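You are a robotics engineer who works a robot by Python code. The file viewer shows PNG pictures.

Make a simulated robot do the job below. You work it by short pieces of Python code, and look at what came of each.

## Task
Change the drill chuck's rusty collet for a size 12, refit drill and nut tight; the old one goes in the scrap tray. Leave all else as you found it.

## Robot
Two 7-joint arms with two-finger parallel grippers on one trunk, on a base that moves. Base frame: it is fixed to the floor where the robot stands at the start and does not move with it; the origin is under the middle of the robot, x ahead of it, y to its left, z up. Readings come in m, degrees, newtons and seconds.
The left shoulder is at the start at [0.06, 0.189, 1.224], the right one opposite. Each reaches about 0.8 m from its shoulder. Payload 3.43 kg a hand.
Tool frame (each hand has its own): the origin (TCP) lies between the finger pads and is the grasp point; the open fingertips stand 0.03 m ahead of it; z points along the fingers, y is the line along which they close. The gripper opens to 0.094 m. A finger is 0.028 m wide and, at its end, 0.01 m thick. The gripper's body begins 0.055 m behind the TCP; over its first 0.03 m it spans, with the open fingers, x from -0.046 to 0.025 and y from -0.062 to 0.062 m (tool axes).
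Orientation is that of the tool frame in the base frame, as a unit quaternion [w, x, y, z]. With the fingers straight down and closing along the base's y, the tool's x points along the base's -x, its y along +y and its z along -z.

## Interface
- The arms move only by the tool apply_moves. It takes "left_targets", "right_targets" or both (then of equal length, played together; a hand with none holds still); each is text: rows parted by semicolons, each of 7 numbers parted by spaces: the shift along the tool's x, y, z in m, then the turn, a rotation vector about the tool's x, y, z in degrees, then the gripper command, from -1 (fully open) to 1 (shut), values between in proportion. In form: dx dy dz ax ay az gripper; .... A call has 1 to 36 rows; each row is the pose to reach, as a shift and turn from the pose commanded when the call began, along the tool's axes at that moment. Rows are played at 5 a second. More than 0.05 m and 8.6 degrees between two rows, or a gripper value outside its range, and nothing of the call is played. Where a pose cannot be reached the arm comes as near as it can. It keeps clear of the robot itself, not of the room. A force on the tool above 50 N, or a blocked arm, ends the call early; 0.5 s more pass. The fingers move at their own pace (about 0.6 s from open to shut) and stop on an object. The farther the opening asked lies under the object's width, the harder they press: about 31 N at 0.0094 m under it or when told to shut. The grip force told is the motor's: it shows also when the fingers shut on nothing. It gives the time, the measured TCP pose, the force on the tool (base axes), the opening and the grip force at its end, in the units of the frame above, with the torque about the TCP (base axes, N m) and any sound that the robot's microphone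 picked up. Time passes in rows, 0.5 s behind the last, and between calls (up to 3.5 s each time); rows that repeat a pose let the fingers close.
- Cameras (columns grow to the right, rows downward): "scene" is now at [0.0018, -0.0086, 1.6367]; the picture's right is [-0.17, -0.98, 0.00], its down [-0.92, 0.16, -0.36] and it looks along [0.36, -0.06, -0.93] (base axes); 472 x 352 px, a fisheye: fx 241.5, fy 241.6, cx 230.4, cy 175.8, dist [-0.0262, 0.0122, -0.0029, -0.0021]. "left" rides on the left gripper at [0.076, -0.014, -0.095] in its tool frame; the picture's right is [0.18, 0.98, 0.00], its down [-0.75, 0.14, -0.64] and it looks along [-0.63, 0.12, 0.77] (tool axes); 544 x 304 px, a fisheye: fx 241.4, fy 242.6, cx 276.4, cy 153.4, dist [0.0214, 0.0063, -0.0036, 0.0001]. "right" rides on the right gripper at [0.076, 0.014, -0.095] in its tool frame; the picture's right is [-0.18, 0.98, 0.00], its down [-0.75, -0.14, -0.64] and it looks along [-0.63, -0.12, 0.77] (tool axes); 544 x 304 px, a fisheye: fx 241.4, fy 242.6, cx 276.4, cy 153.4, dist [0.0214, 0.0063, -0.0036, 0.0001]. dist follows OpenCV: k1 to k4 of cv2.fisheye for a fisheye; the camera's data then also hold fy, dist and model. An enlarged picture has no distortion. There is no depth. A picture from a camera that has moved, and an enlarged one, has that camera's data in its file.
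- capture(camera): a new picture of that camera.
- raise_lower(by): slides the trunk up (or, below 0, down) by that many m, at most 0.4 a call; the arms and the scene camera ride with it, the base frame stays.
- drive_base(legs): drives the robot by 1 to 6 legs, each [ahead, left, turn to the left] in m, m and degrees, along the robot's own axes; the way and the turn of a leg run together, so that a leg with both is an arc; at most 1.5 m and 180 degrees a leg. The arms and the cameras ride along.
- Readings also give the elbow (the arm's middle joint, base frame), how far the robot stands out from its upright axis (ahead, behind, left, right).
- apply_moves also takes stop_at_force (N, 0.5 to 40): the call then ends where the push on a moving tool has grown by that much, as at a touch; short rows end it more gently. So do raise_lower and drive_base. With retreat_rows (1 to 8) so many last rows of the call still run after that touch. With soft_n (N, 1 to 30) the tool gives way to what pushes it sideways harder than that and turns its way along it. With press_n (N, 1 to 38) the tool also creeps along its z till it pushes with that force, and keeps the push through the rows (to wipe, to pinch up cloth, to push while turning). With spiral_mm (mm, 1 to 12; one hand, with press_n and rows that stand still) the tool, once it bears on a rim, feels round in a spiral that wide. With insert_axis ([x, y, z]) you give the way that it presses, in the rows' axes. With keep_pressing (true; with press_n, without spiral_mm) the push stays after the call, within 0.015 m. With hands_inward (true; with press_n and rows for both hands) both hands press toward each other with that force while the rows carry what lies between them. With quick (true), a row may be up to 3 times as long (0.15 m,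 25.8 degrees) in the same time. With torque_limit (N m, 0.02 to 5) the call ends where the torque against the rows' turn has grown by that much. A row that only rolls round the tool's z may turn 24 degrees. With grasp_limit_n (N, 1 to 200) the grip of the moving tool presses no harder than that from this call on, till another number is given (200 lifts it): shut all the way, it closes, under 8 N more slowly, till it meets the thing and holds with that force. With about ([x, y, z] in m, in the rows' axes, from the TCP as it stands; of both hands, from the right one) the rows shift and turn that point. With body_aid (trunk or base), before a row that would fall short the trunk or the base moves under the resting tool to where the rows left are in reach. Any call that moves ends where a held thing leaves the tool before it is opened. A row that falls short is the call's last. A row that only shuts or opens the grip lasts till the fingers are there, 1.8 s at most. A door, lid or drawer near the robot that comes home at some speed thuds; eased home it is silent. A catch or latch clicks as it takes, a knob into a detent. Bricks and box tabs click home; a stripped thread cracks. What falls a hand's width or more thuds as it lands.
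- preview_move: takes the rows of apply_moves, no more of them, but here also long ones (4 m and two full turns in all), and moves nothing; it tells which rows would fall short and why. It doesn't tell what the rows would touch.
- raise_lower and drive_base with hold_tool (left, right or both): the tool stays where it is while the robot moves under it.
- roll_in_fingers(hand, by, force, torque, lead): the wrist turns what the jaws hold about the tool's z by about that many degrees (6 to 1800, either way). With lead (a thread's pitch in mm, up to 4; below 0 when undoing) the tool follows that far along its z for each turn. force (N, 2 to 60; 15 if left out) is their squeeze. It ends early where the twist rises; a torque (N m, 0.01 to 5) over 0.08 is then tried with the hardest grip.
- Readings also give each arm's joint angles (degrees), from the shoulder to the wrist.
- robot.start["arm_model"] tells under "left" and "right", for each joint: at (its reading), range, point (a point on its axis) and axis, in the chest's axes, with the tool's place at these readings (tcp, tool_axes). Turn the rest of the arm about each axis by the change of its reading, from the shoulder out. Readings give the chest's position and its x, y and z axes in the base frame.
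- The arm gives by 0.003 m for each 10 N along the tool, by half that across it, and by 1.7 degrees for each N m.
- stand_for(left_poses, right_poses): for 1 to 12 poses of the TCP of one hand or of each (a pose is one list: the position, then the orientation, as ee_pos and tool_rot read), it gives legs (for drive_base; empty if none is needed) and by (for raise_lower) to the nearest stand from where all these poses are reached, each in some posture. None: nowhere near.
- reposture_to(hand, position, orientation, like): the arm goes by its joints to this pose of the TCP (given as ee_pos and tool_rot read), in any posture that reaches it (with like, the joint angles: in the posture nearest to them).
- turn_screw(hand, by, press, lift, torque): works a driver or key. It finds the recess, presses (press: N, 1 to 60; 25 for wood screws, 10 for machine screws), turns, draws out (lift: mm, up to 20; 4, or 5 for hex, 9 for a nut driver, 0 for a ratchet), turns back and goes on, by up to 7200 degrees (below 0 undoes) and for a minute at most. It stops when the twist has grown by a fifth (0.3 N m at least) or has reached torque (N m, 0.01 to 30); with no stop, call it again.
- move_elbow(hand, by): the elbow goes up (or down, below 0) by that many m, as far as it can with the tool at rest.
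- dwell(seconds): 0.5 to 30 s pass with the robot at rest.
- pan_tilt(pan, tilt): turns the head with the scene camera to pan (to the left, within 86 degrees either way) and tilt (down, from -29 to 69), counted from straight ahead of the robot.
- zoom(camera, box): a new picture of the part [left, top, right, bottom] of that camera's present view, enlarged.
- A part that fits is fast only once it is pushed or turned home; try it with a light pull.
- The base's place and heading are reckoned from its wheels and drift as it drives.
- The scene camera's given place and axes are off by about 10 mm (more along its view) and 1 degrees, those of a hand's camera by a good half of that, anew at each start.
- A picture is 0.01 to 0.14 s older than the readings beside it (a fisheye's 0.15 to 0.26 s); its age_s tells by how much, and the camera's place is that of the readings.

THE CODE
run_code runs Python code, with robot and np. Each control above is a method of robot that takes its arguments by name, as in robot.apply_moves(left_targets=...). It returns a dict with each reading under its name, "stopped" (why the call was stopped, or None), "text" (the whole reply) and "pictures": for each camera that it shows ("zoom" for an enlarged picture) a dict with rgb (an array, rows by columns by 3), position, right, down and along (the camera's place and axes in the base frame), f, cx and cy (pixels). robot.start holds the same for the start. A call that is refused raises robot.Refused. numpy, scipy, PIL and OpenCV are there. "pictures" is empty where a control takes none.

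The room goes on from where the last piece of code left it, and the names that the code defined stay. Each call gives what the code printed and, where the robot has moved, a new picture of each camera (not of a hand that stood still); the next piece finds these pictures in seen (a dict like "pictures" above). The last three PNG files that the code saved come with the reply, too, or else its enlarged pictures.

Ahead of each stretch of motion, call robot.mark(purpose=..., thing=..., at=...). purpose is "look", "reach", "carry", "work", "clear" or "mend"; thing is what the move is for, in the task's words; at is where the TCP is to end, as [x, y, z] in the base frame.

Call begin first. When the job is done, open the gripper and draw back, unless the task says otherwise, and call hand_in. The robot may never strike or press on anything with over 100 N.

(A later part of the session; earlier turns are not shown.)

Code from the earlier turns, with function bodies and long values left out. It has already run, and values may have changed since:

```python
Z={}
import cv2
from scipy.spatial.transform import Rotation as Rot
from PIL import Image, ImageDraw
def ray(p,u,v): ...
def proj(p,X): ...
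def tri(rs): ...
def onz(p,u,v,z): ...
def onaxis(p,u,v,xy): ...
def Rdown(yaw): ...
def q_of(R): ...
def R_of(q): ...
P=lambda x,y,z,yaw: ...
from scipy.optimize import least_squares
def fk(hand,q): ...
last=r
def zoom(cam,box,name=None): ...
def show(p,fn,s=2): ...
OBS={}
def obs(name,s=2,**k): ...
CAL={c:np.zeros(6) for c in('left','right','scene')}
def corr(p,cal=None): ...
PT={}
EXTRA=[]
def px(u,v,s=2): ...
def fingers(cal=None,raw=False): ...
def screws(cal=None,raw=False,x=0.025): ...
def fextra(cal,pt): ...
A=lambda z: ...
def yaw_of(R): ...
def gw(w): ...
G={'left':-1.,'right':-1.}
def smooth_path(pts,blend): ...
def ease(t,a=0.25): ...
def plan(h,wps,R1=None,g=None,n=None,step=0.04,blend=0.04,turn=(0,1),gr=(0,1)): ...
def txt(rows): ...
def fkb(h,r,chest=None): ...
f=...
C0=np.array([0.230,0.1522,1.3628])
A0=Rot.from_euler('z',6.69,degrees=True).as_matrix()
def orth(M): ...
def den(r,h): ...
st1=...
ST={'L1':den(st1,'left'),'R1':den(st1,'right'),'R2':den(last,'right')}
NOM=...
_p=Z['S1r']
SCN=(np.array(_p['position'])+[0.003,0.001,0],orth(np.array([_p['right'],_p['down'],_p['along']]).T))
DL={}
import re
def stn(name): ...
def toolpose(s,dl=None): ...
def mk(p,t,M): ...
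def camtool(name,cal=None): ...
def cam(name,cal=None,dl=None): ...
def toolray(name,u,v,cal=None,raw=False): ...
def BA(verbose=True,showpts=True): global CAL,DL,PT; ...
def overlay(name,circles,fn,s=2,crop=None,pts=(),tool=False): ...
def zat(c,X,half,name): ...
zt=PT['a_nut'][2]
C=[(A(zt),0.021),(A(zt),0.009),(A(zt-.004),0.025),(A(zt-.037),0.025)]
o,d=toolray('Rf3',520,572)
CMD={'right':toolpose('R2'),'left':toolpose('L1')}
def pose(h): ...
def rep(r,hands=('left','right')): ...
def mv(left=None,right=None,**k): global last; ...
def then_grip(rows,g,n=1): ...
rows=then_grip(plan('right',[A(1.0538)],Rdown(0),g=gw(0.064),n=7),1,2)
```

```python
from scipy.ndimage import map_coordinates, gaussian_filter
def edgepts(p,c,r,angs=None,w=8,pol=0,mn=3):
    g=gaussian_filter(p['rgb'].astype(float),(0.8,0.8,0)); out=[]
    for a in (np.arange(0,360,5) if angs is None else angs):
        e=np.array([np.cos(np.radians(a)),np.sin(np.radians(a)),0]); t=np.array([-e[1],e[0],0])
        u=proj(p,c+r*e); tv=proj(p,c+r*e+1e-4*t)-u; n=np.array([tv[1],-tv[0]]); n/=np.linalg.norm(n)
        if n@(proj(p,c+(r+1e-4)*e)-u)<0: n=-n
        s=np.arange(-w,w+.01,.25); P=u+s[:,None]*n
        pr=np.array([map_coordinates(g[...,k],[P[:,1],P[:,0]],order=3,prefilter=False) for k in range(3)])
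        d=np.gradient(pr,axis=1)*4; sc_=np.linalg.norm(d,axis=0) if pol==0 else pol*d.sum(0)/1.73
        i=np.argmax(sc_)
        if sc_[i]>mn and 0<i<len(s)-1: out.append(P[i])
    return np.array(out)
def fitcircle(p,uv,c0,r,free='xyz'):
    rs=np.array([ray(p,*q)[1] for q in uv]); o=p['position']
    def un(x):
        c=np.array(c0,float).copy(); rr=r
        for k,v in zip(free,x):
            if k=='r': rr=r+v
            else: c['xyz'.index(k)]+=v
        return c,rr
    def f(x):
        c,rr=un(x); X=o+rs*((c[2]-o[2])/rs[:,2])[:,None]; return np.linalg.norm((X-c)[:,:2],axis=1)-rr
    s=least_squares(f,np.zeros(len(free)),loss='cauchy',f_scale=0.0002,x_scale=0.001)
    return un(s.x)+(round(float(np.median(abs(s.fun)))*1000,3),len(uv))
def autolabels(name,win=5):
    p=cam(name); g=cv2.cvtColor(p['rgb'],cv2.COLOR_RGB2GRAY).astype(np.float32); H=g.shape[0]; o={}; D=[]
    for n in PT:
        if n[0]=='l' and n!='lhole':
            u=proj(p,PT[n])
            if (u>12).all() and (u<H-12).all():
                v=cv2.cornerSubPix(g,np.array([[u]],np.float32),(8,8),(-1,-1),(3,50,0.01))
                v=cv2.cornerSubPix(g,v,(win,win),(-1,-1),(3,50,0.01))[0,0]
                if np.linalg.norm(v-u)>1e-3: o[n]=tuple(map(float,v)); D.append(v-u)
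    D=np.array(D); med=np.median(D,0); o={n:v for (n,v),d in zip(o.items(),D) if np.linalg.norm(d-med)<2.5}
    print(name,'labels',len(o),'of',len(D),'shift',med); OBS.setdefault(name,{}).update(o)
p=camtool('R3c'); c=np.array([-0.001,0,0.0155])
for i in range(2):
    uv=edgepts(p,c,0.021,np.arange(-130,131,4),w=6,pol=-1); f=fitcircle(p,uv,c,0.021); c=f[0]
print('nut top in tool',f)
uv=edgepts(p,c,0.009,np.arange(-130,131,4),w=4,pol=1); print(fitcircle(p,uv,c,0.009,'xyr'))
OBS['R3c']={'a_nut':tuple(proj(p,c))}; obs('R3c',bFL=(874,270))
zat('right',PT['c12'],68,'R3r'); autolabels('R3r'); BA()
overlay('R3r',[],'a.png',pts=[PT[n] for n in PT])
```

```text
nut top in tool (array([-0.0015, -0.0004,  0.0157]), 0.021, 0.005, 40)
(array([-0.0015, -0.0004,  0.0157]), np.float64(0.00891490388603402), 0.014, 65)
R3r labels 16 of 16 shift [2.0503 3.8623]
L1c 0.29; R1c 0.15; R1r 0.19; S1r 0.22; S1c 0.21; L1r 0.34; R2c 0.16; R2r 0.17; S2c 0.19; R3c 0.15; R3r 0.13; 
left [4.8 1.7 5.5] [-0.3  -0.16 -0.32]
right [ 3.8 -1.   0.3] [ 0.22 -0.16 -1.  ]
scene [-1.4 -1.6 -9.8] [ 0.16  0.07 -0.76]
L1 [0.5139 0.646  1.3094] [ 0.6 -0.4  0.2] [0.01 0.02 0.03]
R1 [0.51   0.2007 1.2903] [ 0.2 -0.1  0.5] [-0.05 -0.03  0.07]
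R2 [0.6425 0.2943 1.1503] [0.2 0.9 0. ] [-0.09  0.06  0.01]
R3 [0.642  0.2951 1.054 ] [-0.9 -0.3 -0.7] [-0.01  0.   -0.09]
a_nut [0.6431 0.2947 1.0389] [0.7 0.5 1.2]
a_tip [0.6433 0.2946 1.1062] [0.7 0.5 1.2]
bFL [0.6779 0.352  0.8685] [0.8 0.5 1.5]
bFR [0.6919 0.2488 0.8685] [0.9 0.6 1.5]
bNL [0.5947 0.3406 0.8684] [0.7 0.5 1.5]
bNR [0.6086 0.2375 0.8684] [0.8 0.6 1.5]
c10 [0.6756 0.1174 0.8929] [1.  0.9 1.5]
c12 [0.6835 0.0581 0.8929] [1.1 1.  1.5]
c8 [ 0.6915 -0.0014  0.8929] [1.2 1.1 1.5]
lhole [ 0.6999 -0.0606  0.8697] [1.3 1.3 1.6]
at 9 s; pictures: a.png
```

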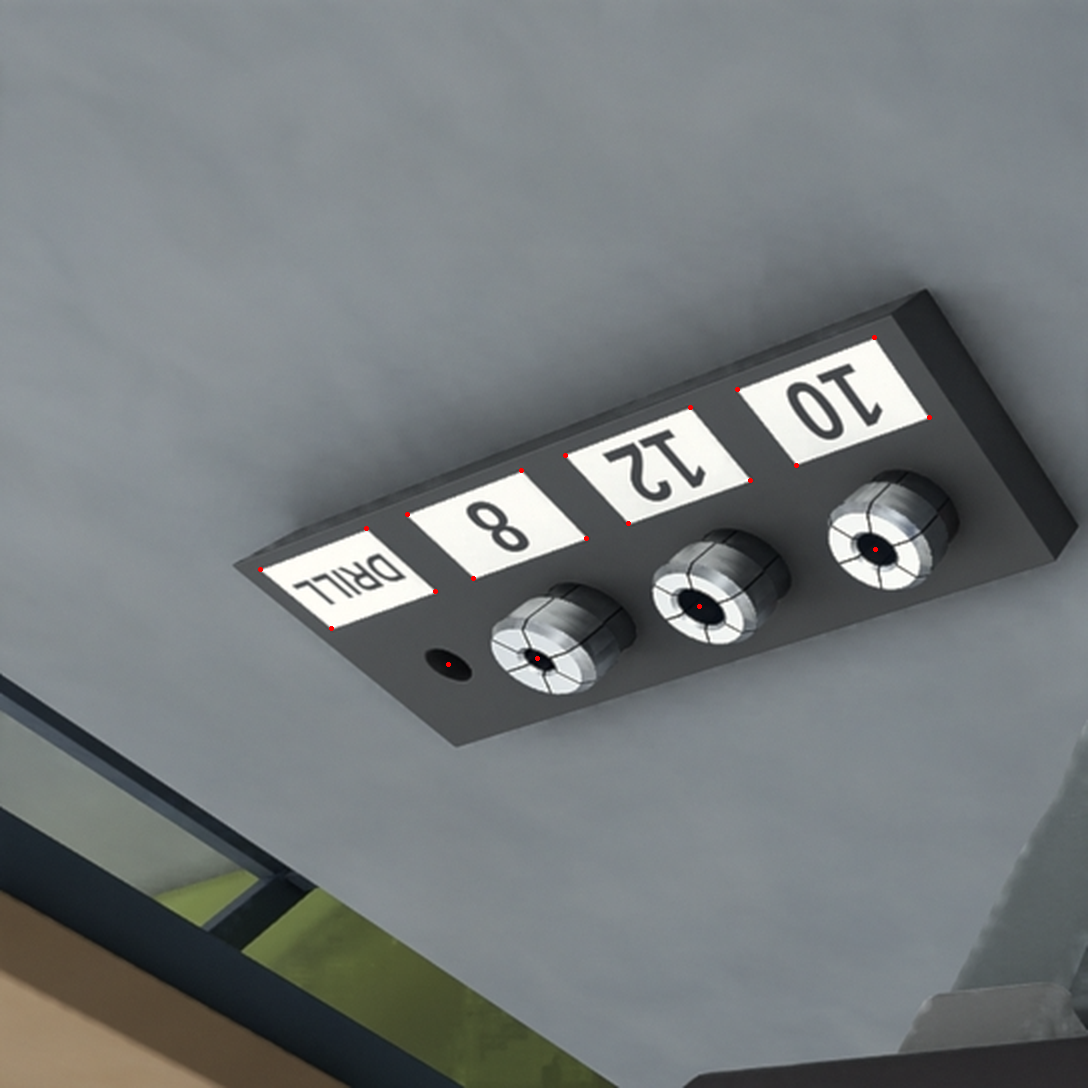

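```python
AX=(PT['a_nut'][:2]+PT['a_tip'][:2])/2; ZT0=PT['a_nut'][2]
def twist(deg,n,lead,c=(0,0),g=1,a=0.25):
    rows=[]; c=np.r_[c,0.]
    for u in ease(np.arange(1,n+1)/n,a):
        d=c-Rot.from_euler('z',deg*u,degrees=True).apply(c); rows.append([d[0],d[1],lead*deg*u/360,0,0,deg*u,g])
    return np.array(rows)
robot.mark(purpose='work',thing='nut',at=list(A(1.055)))
r=mv(right=twist(-10,4,0.002,(-0.001,0)))
show(zat('right',A(1.03),90,'R4c'),'a.png')
```

```text
t 10.5 stopped: None trunk [-0.935, 0.055]
right [0.6432 0.2957 1.0546] cmd [0.6428 0.2942 1.0539] yaw 9.0 z [ 0.001  0.001 -1.   ] F [-0.8, 2.3, 2.5] M [0.02, -0.05, -0.31] w 0.0491 gf 31.6 q [-37.7, 54.7, 17.5, 75.9, 0.1, 31.9, 35.3]
  > right joints allow a turn about the tool's z of: [130.0, -200.0]
at 11 s; pictures: scene, right, a.png
```

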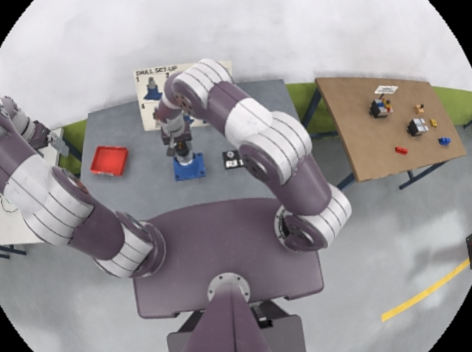

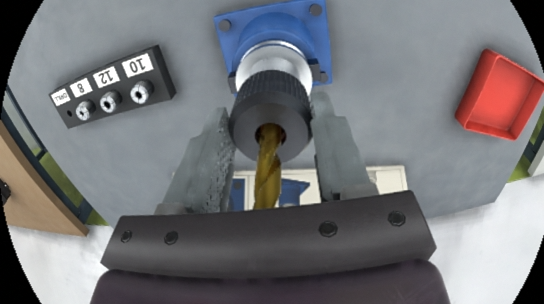

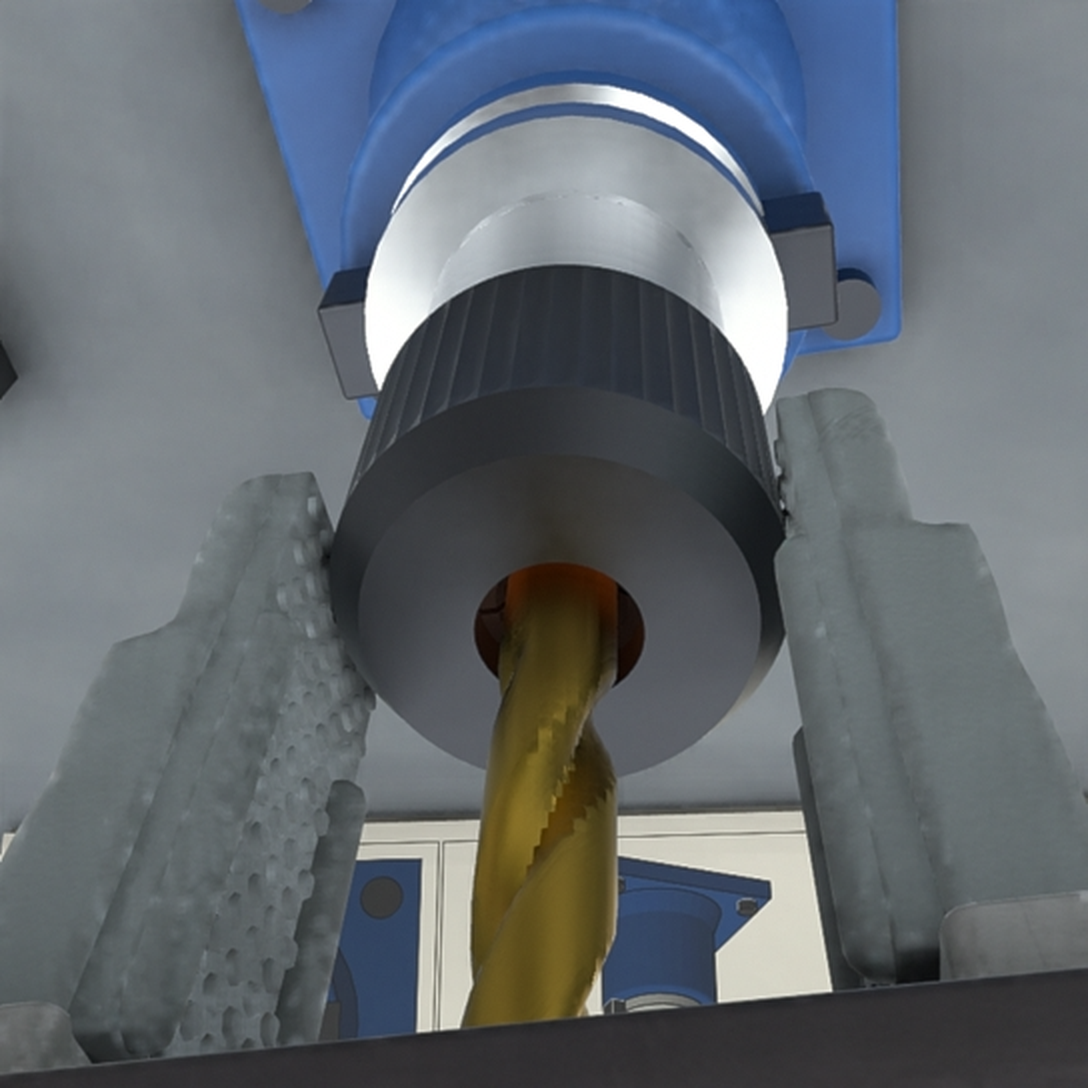

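```python
rows=twist(-190,11,0.0025,(-0.001,0))
print(robot.preview_move(right_targets=txt(rows))['text'])
r=mv(right=rows)
show(zat('right',A(1.01),90,'R5c'),'a.png')
def nutfit(name,c=(-0.001,0,0.0155)):
    p=camtool(name); c=np.array(c,float)
    for w in (14,6,4):
        uv=edgepts(p,c,0.021,np.arange(-100,101,4),w=w,pol=-1); f=fitcircle(p,uv,c,0.021,'xy' if w>10 else 'xyz'); c=f[0]
    print(name,'nut top in tool',f)
    uv=edgepts(p,c,0.009,np.arange(-130,131,4),w=4,pol=1); print('  hole',fitcircle(p,uv,c,0.009,'xyr'))
    return c
nutfit('R4c'); nutfit('R5c')
show(zat('scene',A(1.02),30,'S5c'),'b.png')
```

```text
every row is in reach
t 13.0 stopped: None trunk [-0.935, 0.055]
right [0.6447 0.2964 1.0558] cmd [0.6447 0.2947 1.0552] yaw -160.4 z [-0.004  0.002 -1.   ] F [0.0, 3.6, -0.4] M [0.02, -0.05, -0.04] w 0.0491 gf 30.5 q [-37.5, 54.1, 18.9, 74.4, 0.3, 32.6, -155.6]
  > right joints allow a turn about the tool's z of: [320.0, -10.0]
R4c nut top in tool (array([-0.0015, -0.0004,  0.0157]), 0.021, 0.008, 33)
  hole (array([-0.0014, -0.0004,  0.0157]), np.float64(0.008916165465480352), 0.006, 65)
R5c nut top in tool (array([-0.0016, -0.0004,  0.0157]), 0.021, 0.015, 16)
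  hole (array([-0.0015, -0.0004,  0.0157]), np.float64(0.008908374176029113), 0.013, 65)
at 13 s; pictures: scene, right, a.png, b.png
```

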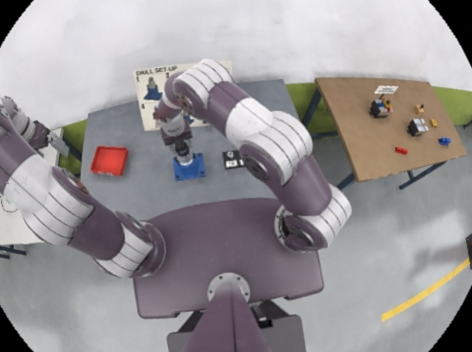

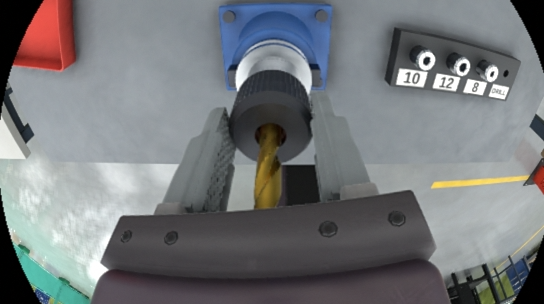

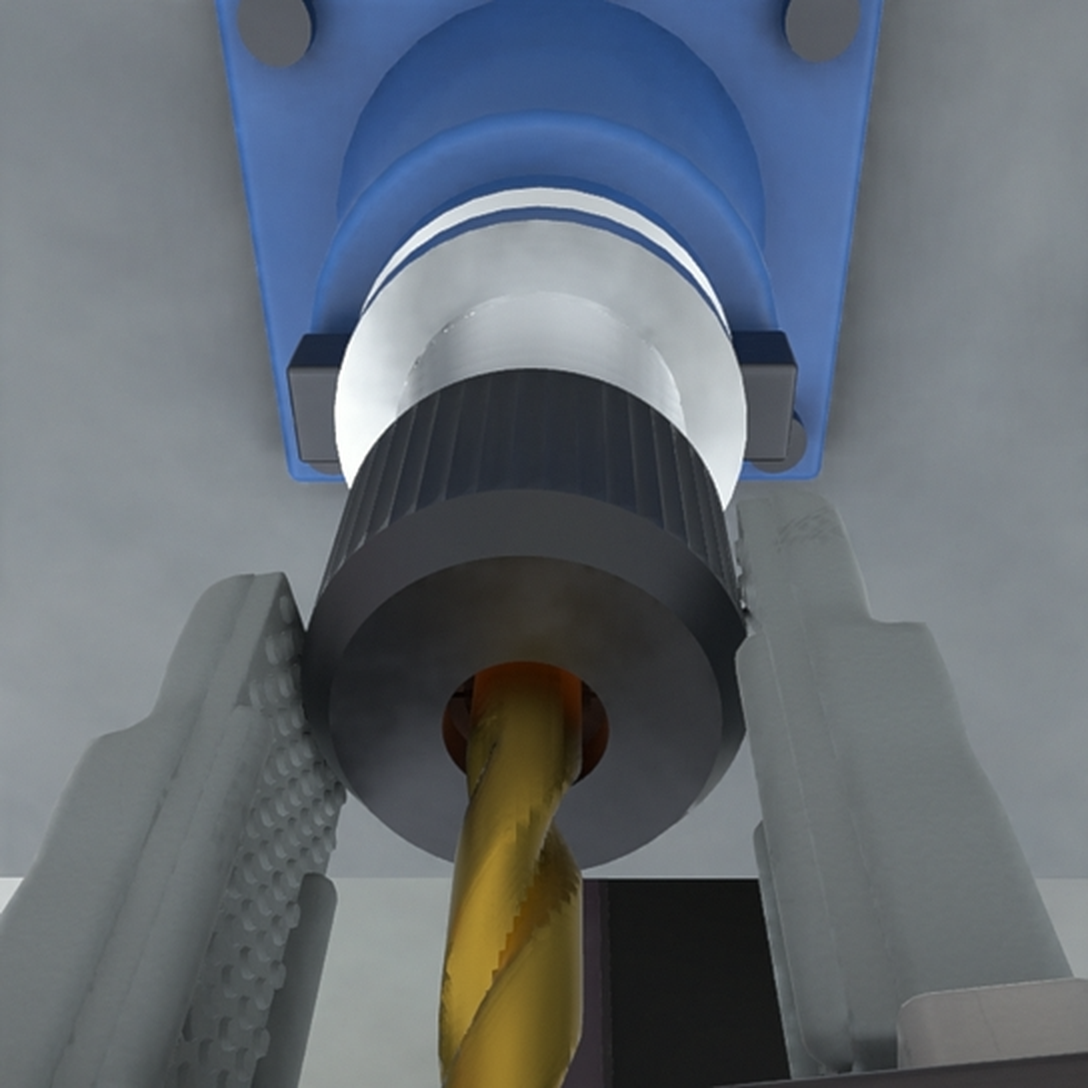

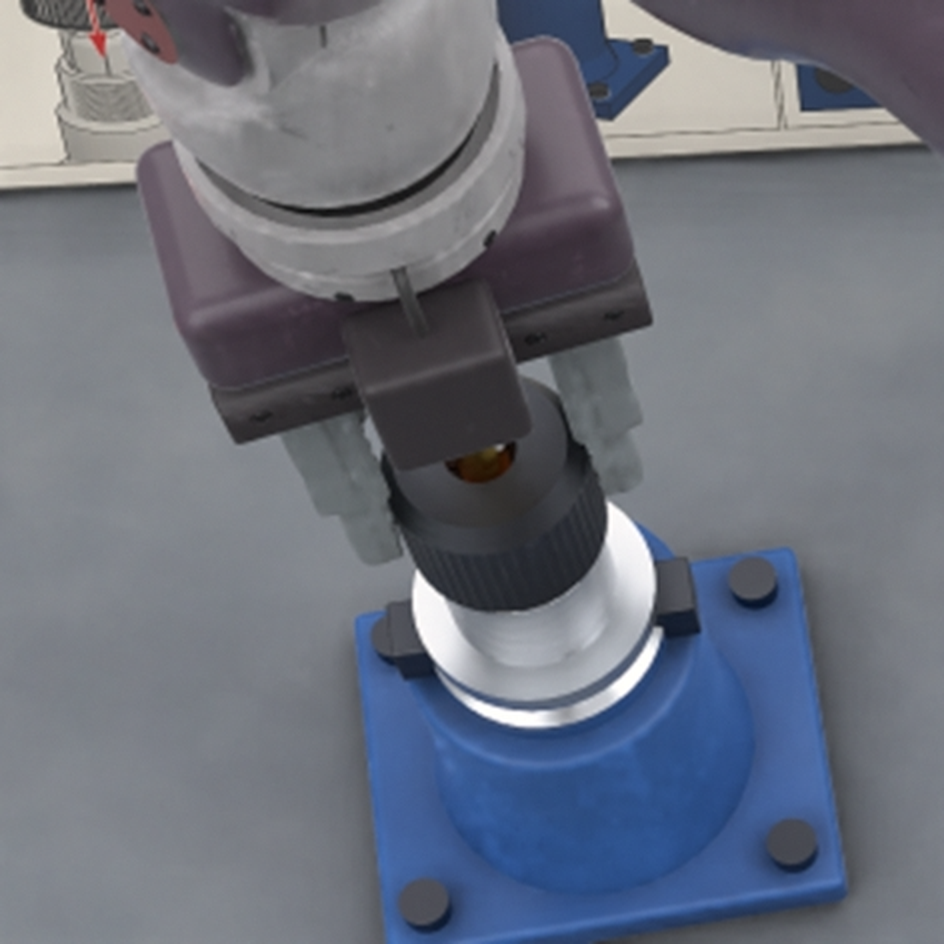

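```python
def flangefit(name,c=(-0.0015,-0.0004,0.091),angs=None,fn=None):
    p=camtool(name); c=np.array(c,float)
    angs=np.r_[-110:-55:3,-25:26:3,56:111:3] if angs is None else angs
    for w in (5,3,2):
        uv=edgepts(p,c,0.0315,angs,w=w,pol=-1,mn=10); f=fitcircle(p,uv,c,0.0315); c=f[0]
    print(name,'flange',f)
    if fn: overlay(name,[(c,0.0315)],fn,tool=True,crop=[250,0,850,600])
    return c
f3=flangefit('R3c',fn='a.png');f4=flangefit('R4c');f5=flangefit('R5c',f3+[0,0,.001],fn='b.png')
zat('right',PT['c12'],72,'R5r'); autolabels('R5r')
obs('R5c',bFL=(274,25),bFR=(825,20)); OBS['R5c']['a_nut5']=tuple(proj(camtool('R5c'),[-0.0015,-0.0004,0.0157]))
for n,f_ in(('R3c',f3),('R5c',f5)): OBS[n]['a_fl']=tuple(proj(camtool(n),f_))
BA(); print(fingers().reshape(4,6)); nutfit('R5c')
```

```text
R3c flange (array([-0.0015, -0.0004,  0.0909]), 0.0315, 0.005, 50)
R4c flange (array([-0.0016, -0.0004,  0.091 ]), 0.0315, 0.008, 50)
R5c flange (array([-0.0012, -0.0005,  0.0917]), 0.0315, 0.008, 50)
R5r labels 4 of 9 shift [-0.8982 -1.2218]
L1c 0.32; R1c 0.27; R1r 0.24; S1r 0.23; S1c 0.4; L1r 0.36; R2c 0.32; R2r 0.21; S2c 0.27; R3c 0.24; R3r 0.21; R5r 0.56; R5c 0.74; 
left [4.8 1.8 5.5] [-0.27 -0.14 -0.36]
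right [ 3.7 -1.   0.4] [ 0.19 -0.09 -0.97]
scene [ 0.9 -0.  -9. ] [ 0.31 -0.11 -0.85]
L1 [0.5141 0.6457 1.3091] [ 0.8 -0.7 -0.1] [-0.    0.02  0.05]
R1 [0.5099 0.2008 1.2905] [0.  0.  0.7] [-0.06 -0.07  0.11]
R2 [0.6425 0.2948 1.1509] [0.1 1.4 0.6] [-0.15  0.1   0.07]
R3 [0.6418 0.2957 1.0548] [-1.   0.3  0.1] [-0.08  0.02 -0.03]
R5 [0.6448 0.2954 1.0545] [ 0.1 -1.  -1.3] [-0.21 -0.04 -0.16]
a_fl [0.6435 0.2953 0.9637] [0.5 0.4 1.3]
a_nut [0.6431 0.2953 1.0396] [0.5 0.4 1.2]
a_nut5 [0.6434 0.2953 1.0392] [0.5 0.5 1.3]
a_tip [0.6434 0.2952 1.1067] [0.5 0.4 1.1]
bFL [0.6772 0.3527 0.8702] [0.5 0.5 1.4]
bFR [0.6928 0.25   0.8697] [0.6 0.5 1.4]
bNL [0.5943 0.3409 0.87  ] [0.5 0.4 1.4]
bNR [0.6092 0.2381 0.8698] [0.5 0.5 1.4]
c10 [0.6757 0.1184 0.8941] [0.7 0.7 1.4]
c12 [0.6837 0.0592 0.8941] [0.8 0.9 1.4]
c8 [ 0.6918 -0.0001  0.8941] [0.9 1.  1.4]
lhole [ 0.7002 -0.0591  0.8711] [1.  1.1 1.4]
[[ 0.0141 -0.047   0.0298 -0.0135 -0.047   0.0303]
 [ 0.0139  0.047   0.0299 -0.0128  0.047   0.0298]
 [ 0.0137 -0.047   0.0302 -0.0128 -0.047   0.0301]
 [ 0.0141  0.047   0.0298 -0.0139  0.047   0.0301]]
R5c nut top in tool (array([-0.0017, -0.0004,  0.0156]), 0.021, 0.012, 16)
  hole (array([-0.0016, -0.0004,  0.0156]), np.float64(0.008899243800802146), 0.02, 65)
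at 13 s; pictures: a.png, b.png
```

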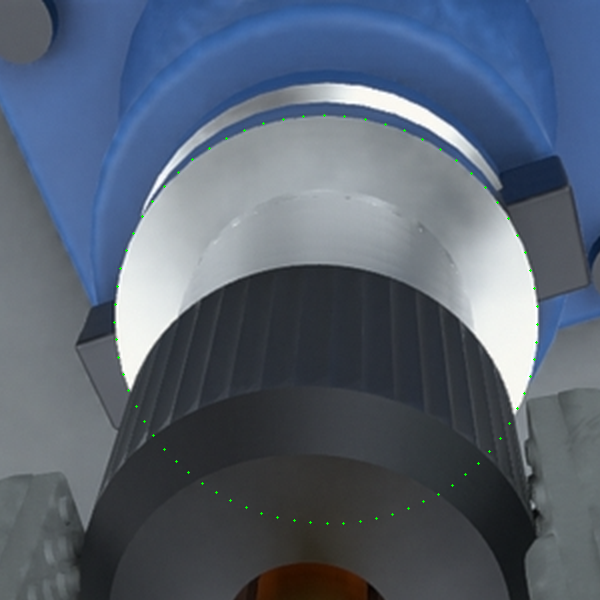

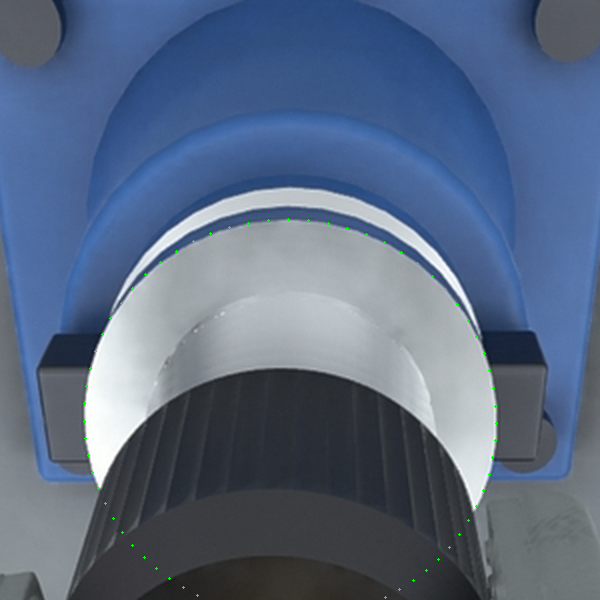

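```python
o5=OBS.pop('R5r'); BA(showpts=False)
overlay('R5r',[],'a.png',pts=[PT[n] for n in PT])
zat('right',A(0.87),70,'R5b'); overlay('R5b',[],'b.png',pts=[PT[n] for n in PT],crop=[0,200,1088,800])
```

```text
L1c 0.31; R1c 0.24; R1r 0.18; S1r 0.22; S1c 0.37; L1r 0.34; R2c 0.27; R2r 0.17; S2c 0.25; R3c 0.21; R3r 0.13; R5c 0.58; 
left [4.7 1.7 5.5] [-0.27 -0.12 -0.35]
right [ 3.8 -1.   0.4] [ 0.19 -0.15 -0.88]
scene [ 0.2 -0.1 -9.4] [ 0.29 -0.05 -0.84]
L1 [0.514  0.6458 1.3092] [ 0.6 -0.6 -0.1] [-0.    0.02  0.06]
R1 [0.5099 0.2008 1.2903] [0.  0.  0.6] [-0.08 -0.06  0.2 ]
R2 [0.6425 0.2947 1.1507] [0.1 1.3 0.4] [-0.15  0.1   0.18]
R3 [0.6419 0.2957 1.0545] [-1.   0.2 -0.3] [-0.07  0.03  0.08]
R5 [0.645  0.2955 1.0552] [ 0.3 -0.9 -0.6] [-0.26 -0.03 -0.49]
at 13 s; pictures: a.png, b.png
```

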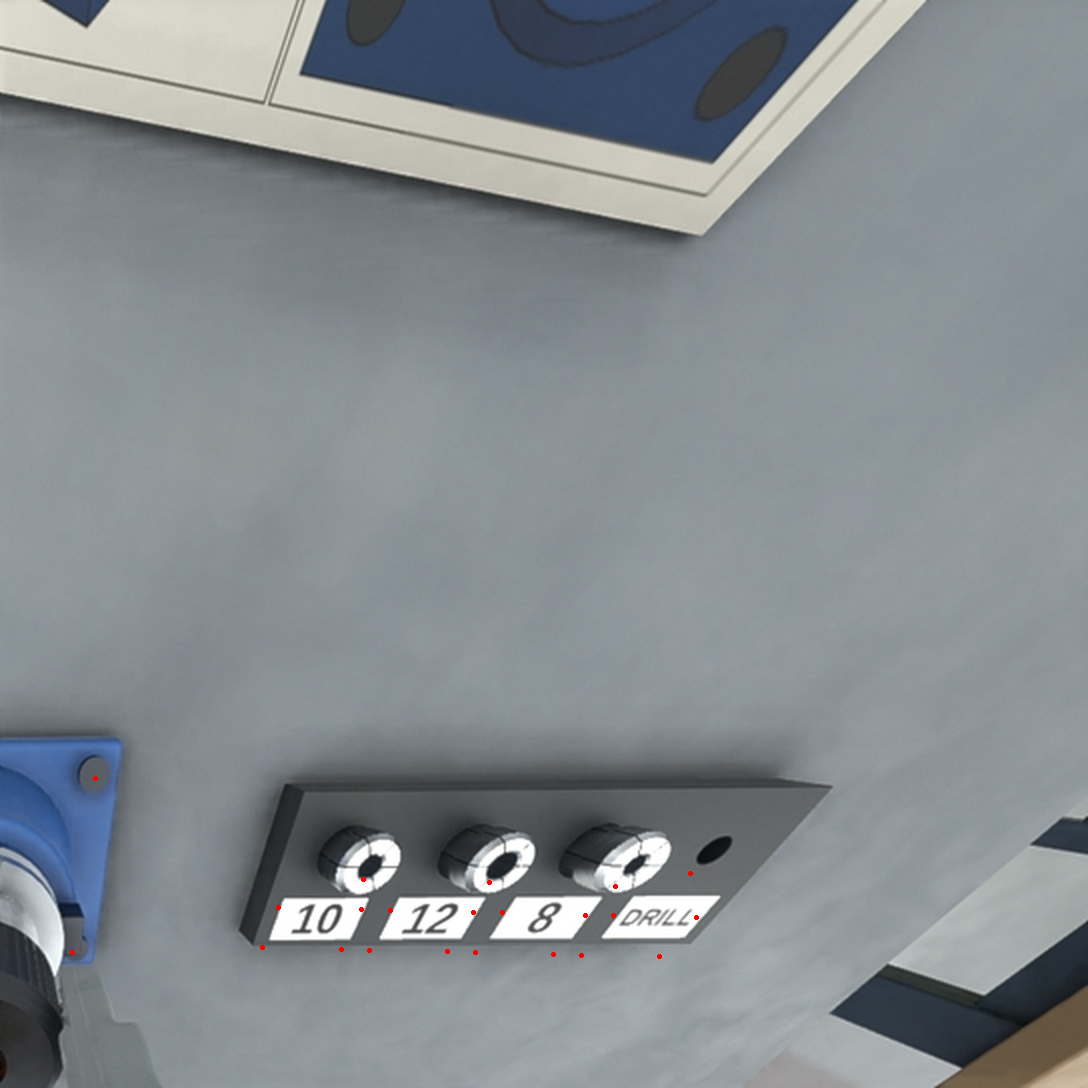

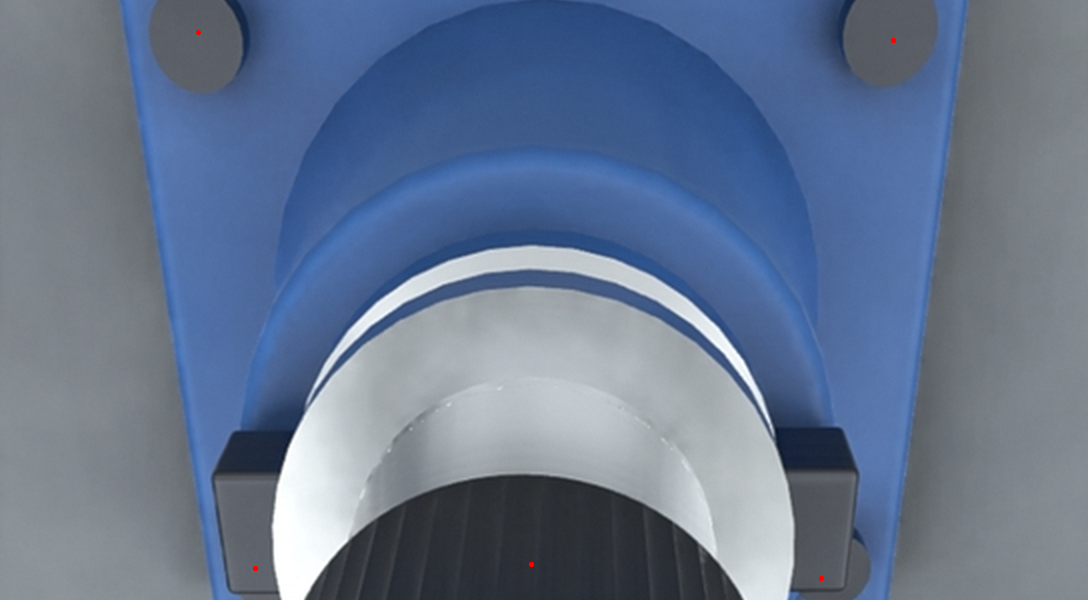

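```python
print(Z['R5r']['age_s'],Z['R5c']['age_s'],Z['R2c']['age_s'],Z['R2r']['age_s'])
obs('R5r',c10=(372,867),c12=(502,866),c8=(633,865),lhole=(714,850),l10FL=(285,898),l10FR=(370,898),l10NR=(353,939),l10NL=(270,940),l12FL=(401,898),l12FR=(486,897),l12NR=(461,939),l12NL=(380,939),l8FL=(516,897),l8FR=(603,896),l8NR=(572,938),l8NL=(490,939),lDFL=(633,896),lDFR=(721,895),lDNR=(683,937),lDNL=(601,938))
t5,R5=den(last,'right'); ST['R5']=(t5,Rot.from_euler('z',-2.5,degrees=True).as_matrix()@R5); DL.pop('R5'); BA(False)
ST['R5']=(t5,Rot.from_rotvec([0,0,DL['R5'][5]*1.3]).as_matrix()@ST['R5'][1]); BA(); print(yaw_of(toolpose('R5')[1]))
print(fingers().reshape(4,6)); nutfit('R5c'); flangefit('R3c'); flangefit('R5c',f5)
```

```text
0.171 0.171 0.191 0.191
L1c 0.33; R1c 0.15; R1r 0.2; S1r 0.22; S1c 0.22; L1r 0.36; R2c 0.15; R2r 0.2; S2c 0.21; R3c 0.1; R3r 0.12; R5c 0.14; R5r 0.21; 
left [4.8 1.9 5.6] [-0.27 -0.15 -0.3 ]
right [ 3.7 -0.8  0.5] [ 0.28 -0.09 -0.96]
scene [-1.2 -2.1 -8.9] [ 0.15  0.02 -0.76]
L1 [0.5141 0.6458 1.3097] [ 0.7 -0.6  0.4] [0.04 0.02 0.04]
R1 [0.5101 0.2008 1.2903] [ 0.3 -0.   0.6] [-0.07 -0.06  0.07]
R2 [0.6425 0.2946 1.1506] [0.2 1.2 0.2] [-0.13  0.05  0.  ]
R3 [0.6419 0.2956 1.0544] [-1.   0.1 -0.4] [-0.05  0.   -0.09]
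R5 [0.6445 0.2957 1.0548] [-0.2 -0.7 -1. ] [-0.13 -0.09  0.01]
a_fl [0.6433 0.2954 0.9639] [0.5 0.4 1.3]
a_nut [0.6431 0.2952 1.0393] [0.5 0.4 1.2]
a_nut5 [0.6433 0.2954 1.0398] [0.5 0.5 1.3]
a_tip [0.6434 0.2951 1.1065] [0.5 0.4 1.1]
bFL [0.6779 0.3526 0.869 ] [0.5 0.5 1.4]
bFR [0.6919 0.2494 0.869 ] [0.6 0.5 1.4]
bNL [0.5947 0.3412 0.8689] [0.5 0.4 1.4]
bNR [0.6087 0.238  0.8689] [0.5 0.5 1.4]
c10 [0.6756 0.1179 0.8932] [0.7 0.7 1.4]
c12 [0.6835 0.0588 0.8931] [0.8 0.8 1.4]
c8 [ 0.6914 -0.0004  0.8931] [0.9 1.  1.4]
lhole [ 0.7    -0.0597  0.8701] [1.  1.1 1.4]
-162.8717322462307
[[ 0.014  -0.047   0.0299 -0.0136 -0.047   0.0303]
 [ 0.0139  0.047   0.0297 -0.0129  0.047   0.0296]
 [ 0.0137 -0.047   0.0302 -0.0128 -0.047   0.0302]
 [ 0.014   0.047   0.03   -0.014   0.047   0.0302]]
R5c nut top in tool (array([-0.0017, -0.0004,  0.0156]), 0.021, 0.037, 17)
  hole (array([-0.0016, -0.0004,  0.0156]), np.float64(0.008898506530749042), 0.017, 65)
R3c flange (array([-0.0017, -0.0002,  0.0909]), 0.0315, 0.004, 50)
R5c flange (array([-0.0013, -0.0003,  0.0918]), 0.0315, 0.006, 50)
at 13 s; pictures: none, as the robot has not moved
```

```python
AX=np.array([0.6433,0.2953]); AXC=np.array([0.6436,0.2947]); B=lambda z:np.r_[AXC,z]
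def seg(h,p0,p1,a0,a1,n,g,a=0.15):
    t,R=CMD[h]; return [np.r_[R.T@(p0+(p1-p0)*u-t),0,0,a0+(a1-a0)*u,g] for u in ease(np.arange(1,n+1)/n,a)]
def undo_cycle(zg,lead,pull,deg=320):
    t,R=CMD['right']; go=gw(0.060)
    rows=[np.r_[0,0,0,0,0,0,go]]+seg('right',t,B(zg),0,deg,16,go)
    e=rows[-1].copy(); e[6]=1; rows.append(e)
    rows+=seg('right',B(zg),B(zg+lead*deg/360+pull),deg,0,17,1,0.2)
    return np.array(rows)
TURNED=200
robot.mark(purpose='work',thing='nut',at=list(A(1.057)))
r=mv(right=undo_cycle(1.0538,0.0016,0.0015)); TURNED+=320
show(zat('right',A(1.01),90,'R6c'),'a.png'); n6=nutfit('R6c',(-0.0006,-0.0004,0.0147)); f6=flangefit('R6c',[-0.0005,-0.0003,0.093]); print('nut above flange',f6[2]-n6[2],'was',0.0909-0.0156)
```

```text
t 21.2 stopped: None trunk [-0.935, 0.055]
right [0.6439 0.2951 1.0565] cmd [0.6436 0.2947 1.0567] yaw -160.1 z [ 0.002  0.004 -1.   ] F [-2.6, 2.5, -0.1] M [0.03, -0.02, -0.07] w 0.0495 gf 31.1 q [-37.6, 53.4, 19.6, 74.7, 0.1, 32.0, -155.7]
  > right joints allow a turn about the tool's z of: [320.0, -10.0]
R6c nut top in tool (array([-0.0002, -0.0004,  0.015 ]), 0.021, 0.027, 14)
  hole (array([-0.0001, -0.0004,  0.015 ]), np.float64(0.008910563839935657), 0.008, 65)
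R6c flange (array([-0.0002, -0.0003,  0.0925]), 0.0315, 0.013, 49)
nut above flange 0.07750852876646416 was 0.07529999999999999
at 21 s; pictures: scene, a.png
```

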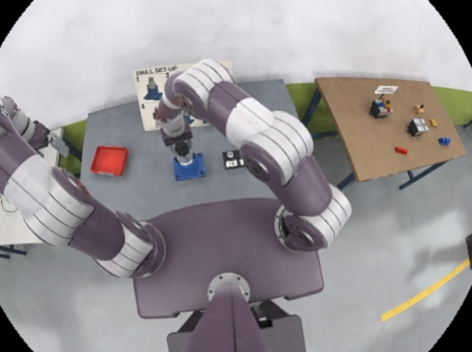

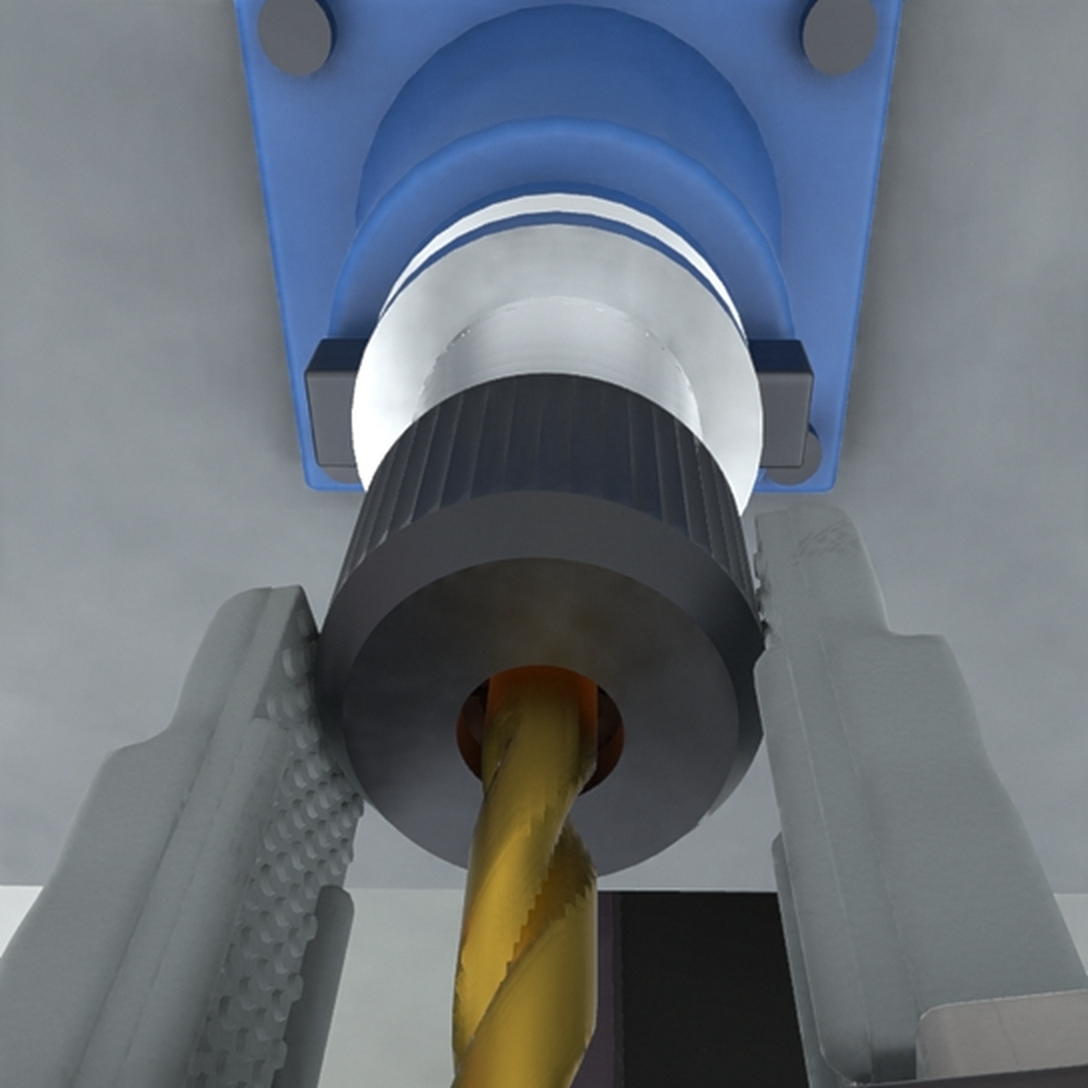

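```python
r=mv(right=undo_cycle(1.0538,0.0015,0.003)); TURNED+=320
show(zat('right',A(1.01),90,'R7c'),'a.png'); n6=nutfit('R7c',(-0.0002,-0.0004,0.0137)); f6=flangefit('R7c',[-0.0002,-0.0003,0.0935]); print('rise',f6[2]-n6[2]-0.0753,'by pitch',TURNED/360*0.0015)
```

```text
t 29.3 stopped: None trunk [-0.935, 0.055]
right [0.6432 0.2954 1.057 ] cmd [0.6436 0.2947 1.0581] yaw -160.1 z [-0.007 -0.001 -1.   ] F [-2.0, 0.6, -5.3] M [0.03, -0.01, -0.08] w 0.0495 gf 30.8 q [-37.6, 53.7, 19.3, 74.4, 0.4, 32.9, -155.9]
  > right joints allow a turn about the tool's z of: [320.0, -10.0]
R7c nut top in tool (array([-0.0003, -0.0004,  0.0142]), 0.021, 0.018, 15)
  hole (array([-0.0002, -0.0004,  0.0142]), np.float64(0.00889723765827189), 0.013, 66)
R7c flange (array([ 0.0004, -0.0004,  0.0929]), 0.0315, 0.007, 50)
rise 0.0034204610645063305 by pitch 0.0035000000000000005
at 29 s; pictures: scene, a.png
```

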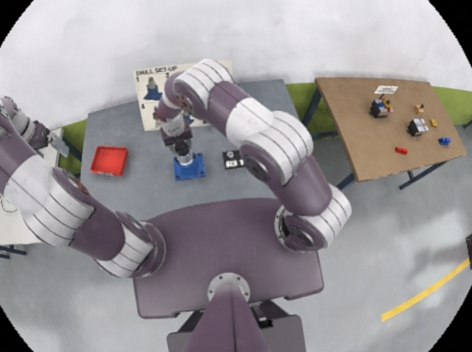

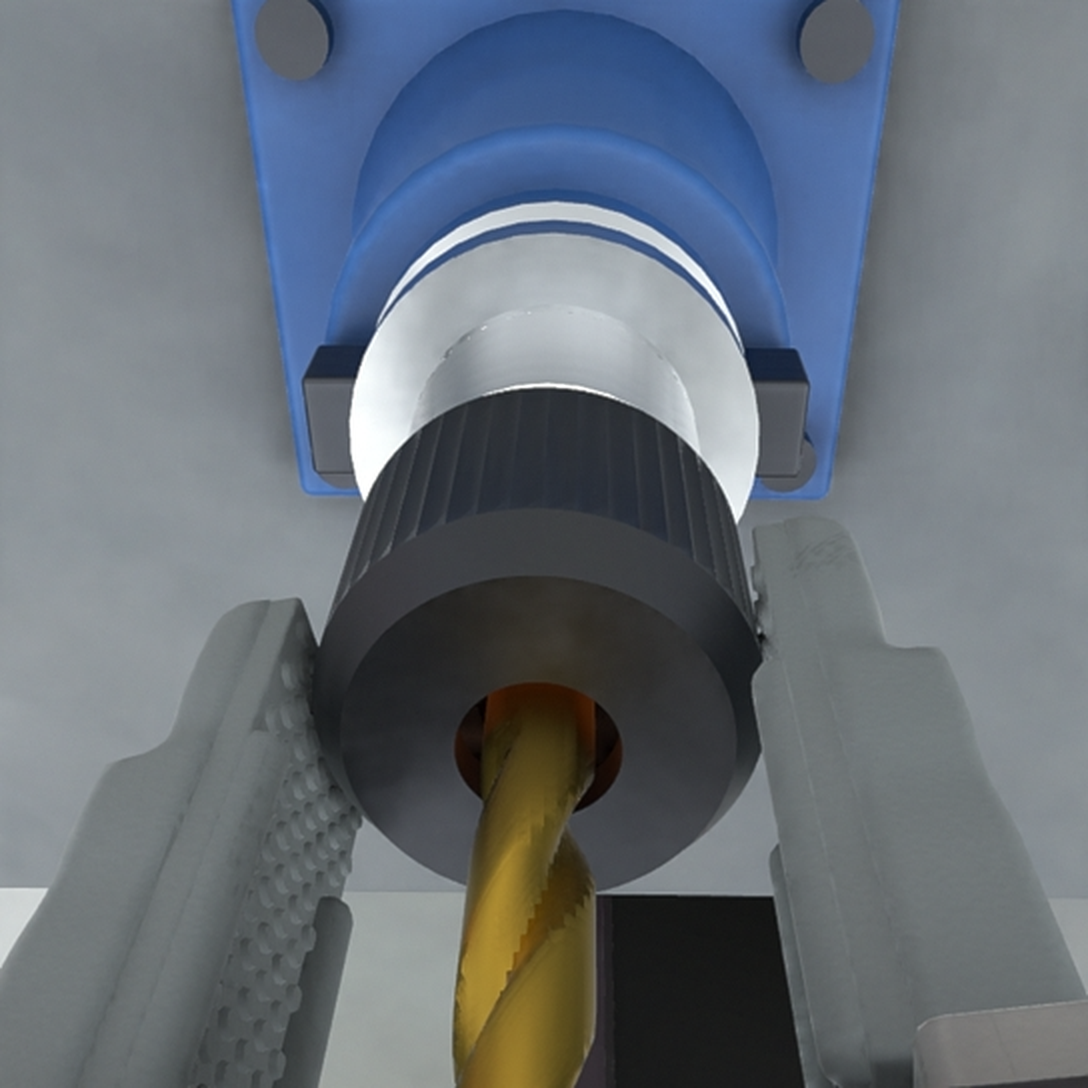

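```python
k=8
for i in range(3):
    rise0=TURNED/360*0.0015
    r=mv(right=undo_cycle(1.0538,0.0015,0.003)); TURNED+=320; nm='R%dc'%k; k+=1
    show(zat('right',A(1.01),90,nm),'a.png'); n6=nutfit(nm,(-0.0002,-0.0004,0.0162-rise0)); f6=flangefit(nm,[0,-0.0003,0.0935]); rise=f6[2]-n6[2]-0.0753; print('rise',rise,'by pitch',TURNED/360*0.0015)
    if r['stopped'] or abs(rise-TURNED/360*0.0015)>0.0005 or r['right_wrist_force'][2]>-3: break
```

```text
t 38.1 stopped: None trunk [-0.935, 0.055]
right [0.6429 0.2947 1.0571] cmd [0.6436 0.2947 1.0581] yaw -159.9 z [-0.002  0.001 -1.   ] F [-1.3, 3.0, -4.6] M [0.05, -0.05, -0.03] w 0.049 gf 30.3 q [-37.6, 51.7, 23.3, 72.0, 0.3, 33.1, -156.1]
  > right joints allow a turn about the tool's z of: [320.0, -10.0]
R8c nut top in tool (array([ 0.0018, -0.0005,  0.0103]), 0.021, 0.03, 15)
  hole (array([0.0018, 0.0001, 0.0103]), np.float64(0.008661477845379474), 0.014, 48)
R8c flange (array([ 0.    , -0.0003,  0.0933]), 0.0315, 0.01, 49)
rise 0.007715730537390539 by pitch 0.004833333333333334
at 38 s; pictures: scene, a.png
```

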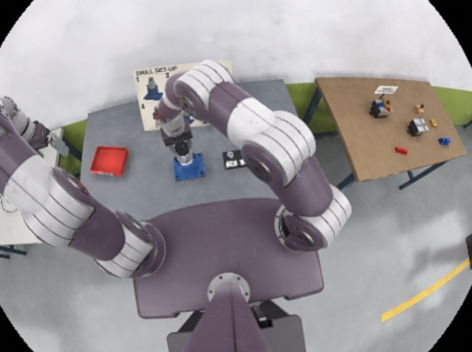

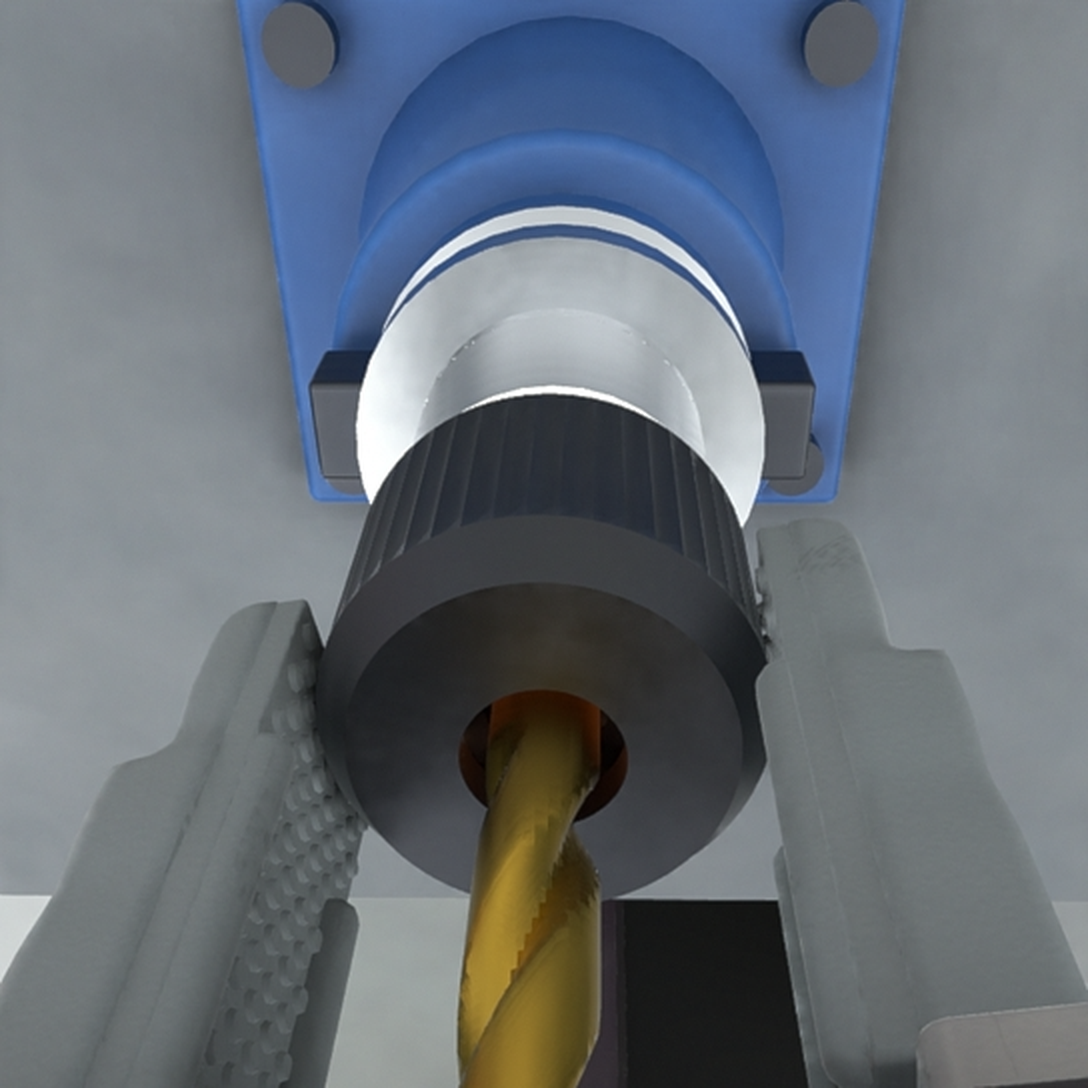

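```python
def nutfit(name,c=(-0.0002,-0.0004,0.014),fn=None):
    p=camtool(name); c=np.array(c,float)
    for w in (10,4):
        uv=edgepts(p,c,0.009,np.arange(-130,131,4),w=w,pol=0); c=fitcircle(p,uv,c,0.0089,'yz')[0]
    for w in (3,2):
        uv=edgepts(p,c,0.021,np.arange(-150,151,3),w=w,pol=0,mn=2); f=fitcircle(p,uv,c,0.021,'xyz'); c=f[0]
    print(name,'nut top in tool',f)
    if fn: overlay(name,[(c,0.021),(c,0.0089),(c+[0,0,.004],0.025),(c+[0,0,.037],0.025)],fn,tool=True)
    return c
for nm,t_ in (('R3c',0),('R5c',200),('R6c',520),('R7c',840),('R8c',1160)):
    n6=nutfit(nm); f6=flangefit(nm,[n6[0],-0.0003,0.0925]); print('above flange',f6[2]-n6[2],'pitch',t_/360*0.0015)
```

```text
R3c nut top in tool (array([-0.0017, -0.0004,  0.0158]), 0.021, 0.006, 96)
R3c flange (array([-0.0017, -0.0002,  0.0909]), 0.0315, 0.005, 50)
above flange 0.07514843504831209 pitch 0.0
R5c nut top in tool (array([-0.0019, -0.0004,  0.016 ]), 0.021, 0.051, 93)
R5c flange (array([-0.0013, -0.0003,  0.0918]), 0.0315, 0.002, 50)
above flange 0.0758346713251926 pitch 0.0008333333333333334
R6c nut top in tool (array([-0.0003, -0.0004,  0.0151]), 0.021, 0.005, 95)
R6c flange (array([-0.0002, -0.0003,  0.0924]), 0.0315, 0.011, 49)
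above flange 0.07732726281613085 pitch 0.0021666666666666666
R7c nut top in tool (array([-0.0005, -0.0004,  0.0145]), 0.021, 0.053, 95)
R7c flange (array([ 0.0004, -0.0004,  0.0929]), 0.0315, 0.032, 50)
above flange 0.0783399253563262 pitch 0.0035000000000000005
R8c nut top in tool (array([-0.0004, -0.0005,  0.0135]), 0.021, 0.041, 93)
R8c flange (array([ 0.    , -0.0003,  0.0933]), 0.0315, 0.011, 49)
above flange 0.07984122120335596 pitch 0.004833333333333334
at 38 s; pictures: none, as the robot has not moved
```

```python
for i in range(3):
    rise0=TURNED/360*0.0015
    r=mv(right=undo_cycle(1.0538,0.0015,0.003)); TURNED+=320; nm='R%dc'%k; k+=1
    show(zat('right',A(1.01),90,nm),'a.png'); n6=nutfit(nm,(-0.0003,-0.0004,0.0167-rise0)); f6=flangefit(nm,[0,-0.0003,0.0935]); rise=f6[2]-n6[2]-0.0751; print('rise',rise,'by pitch',TURNED/360*0.0015,TURNED)
    if r['stopped'] or abs(rise-TURNED/360*0.0015)>0.0006 or r['right_wrist_force'][2]>-3: break
```

```text
t 47.1 stopped: None trunk [-0.936, 0.054]
right [0.6433 0.2957 1.0583] cmd [0.6436 0.2947 1.0581] yaw -160.1 z [-0.004  0.002 -1.   ] F [-1.6, 2.1, -3.0] M [0.08, 0.03, -0.02] w 0.0495 gf 31.2 q [-37.6, 50.7, 25.2, 70.4, 0.4, 33.8, -155.9]
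  > right joints allow a turn about the tool's z of: [320.0, -10.0]
R9c nut top in tool (array([-0.0004, -0.0004,  0.0116]), 0.021, 0.002, 96)
R9c flange (array([-0.    , -0.0008,  0.0948]), 0.0315, 0.009, 50)
rise 0.00810637537305238 by pitch 0.006166666666666666 1480
at 47 s; pictures: scene, a.png
```

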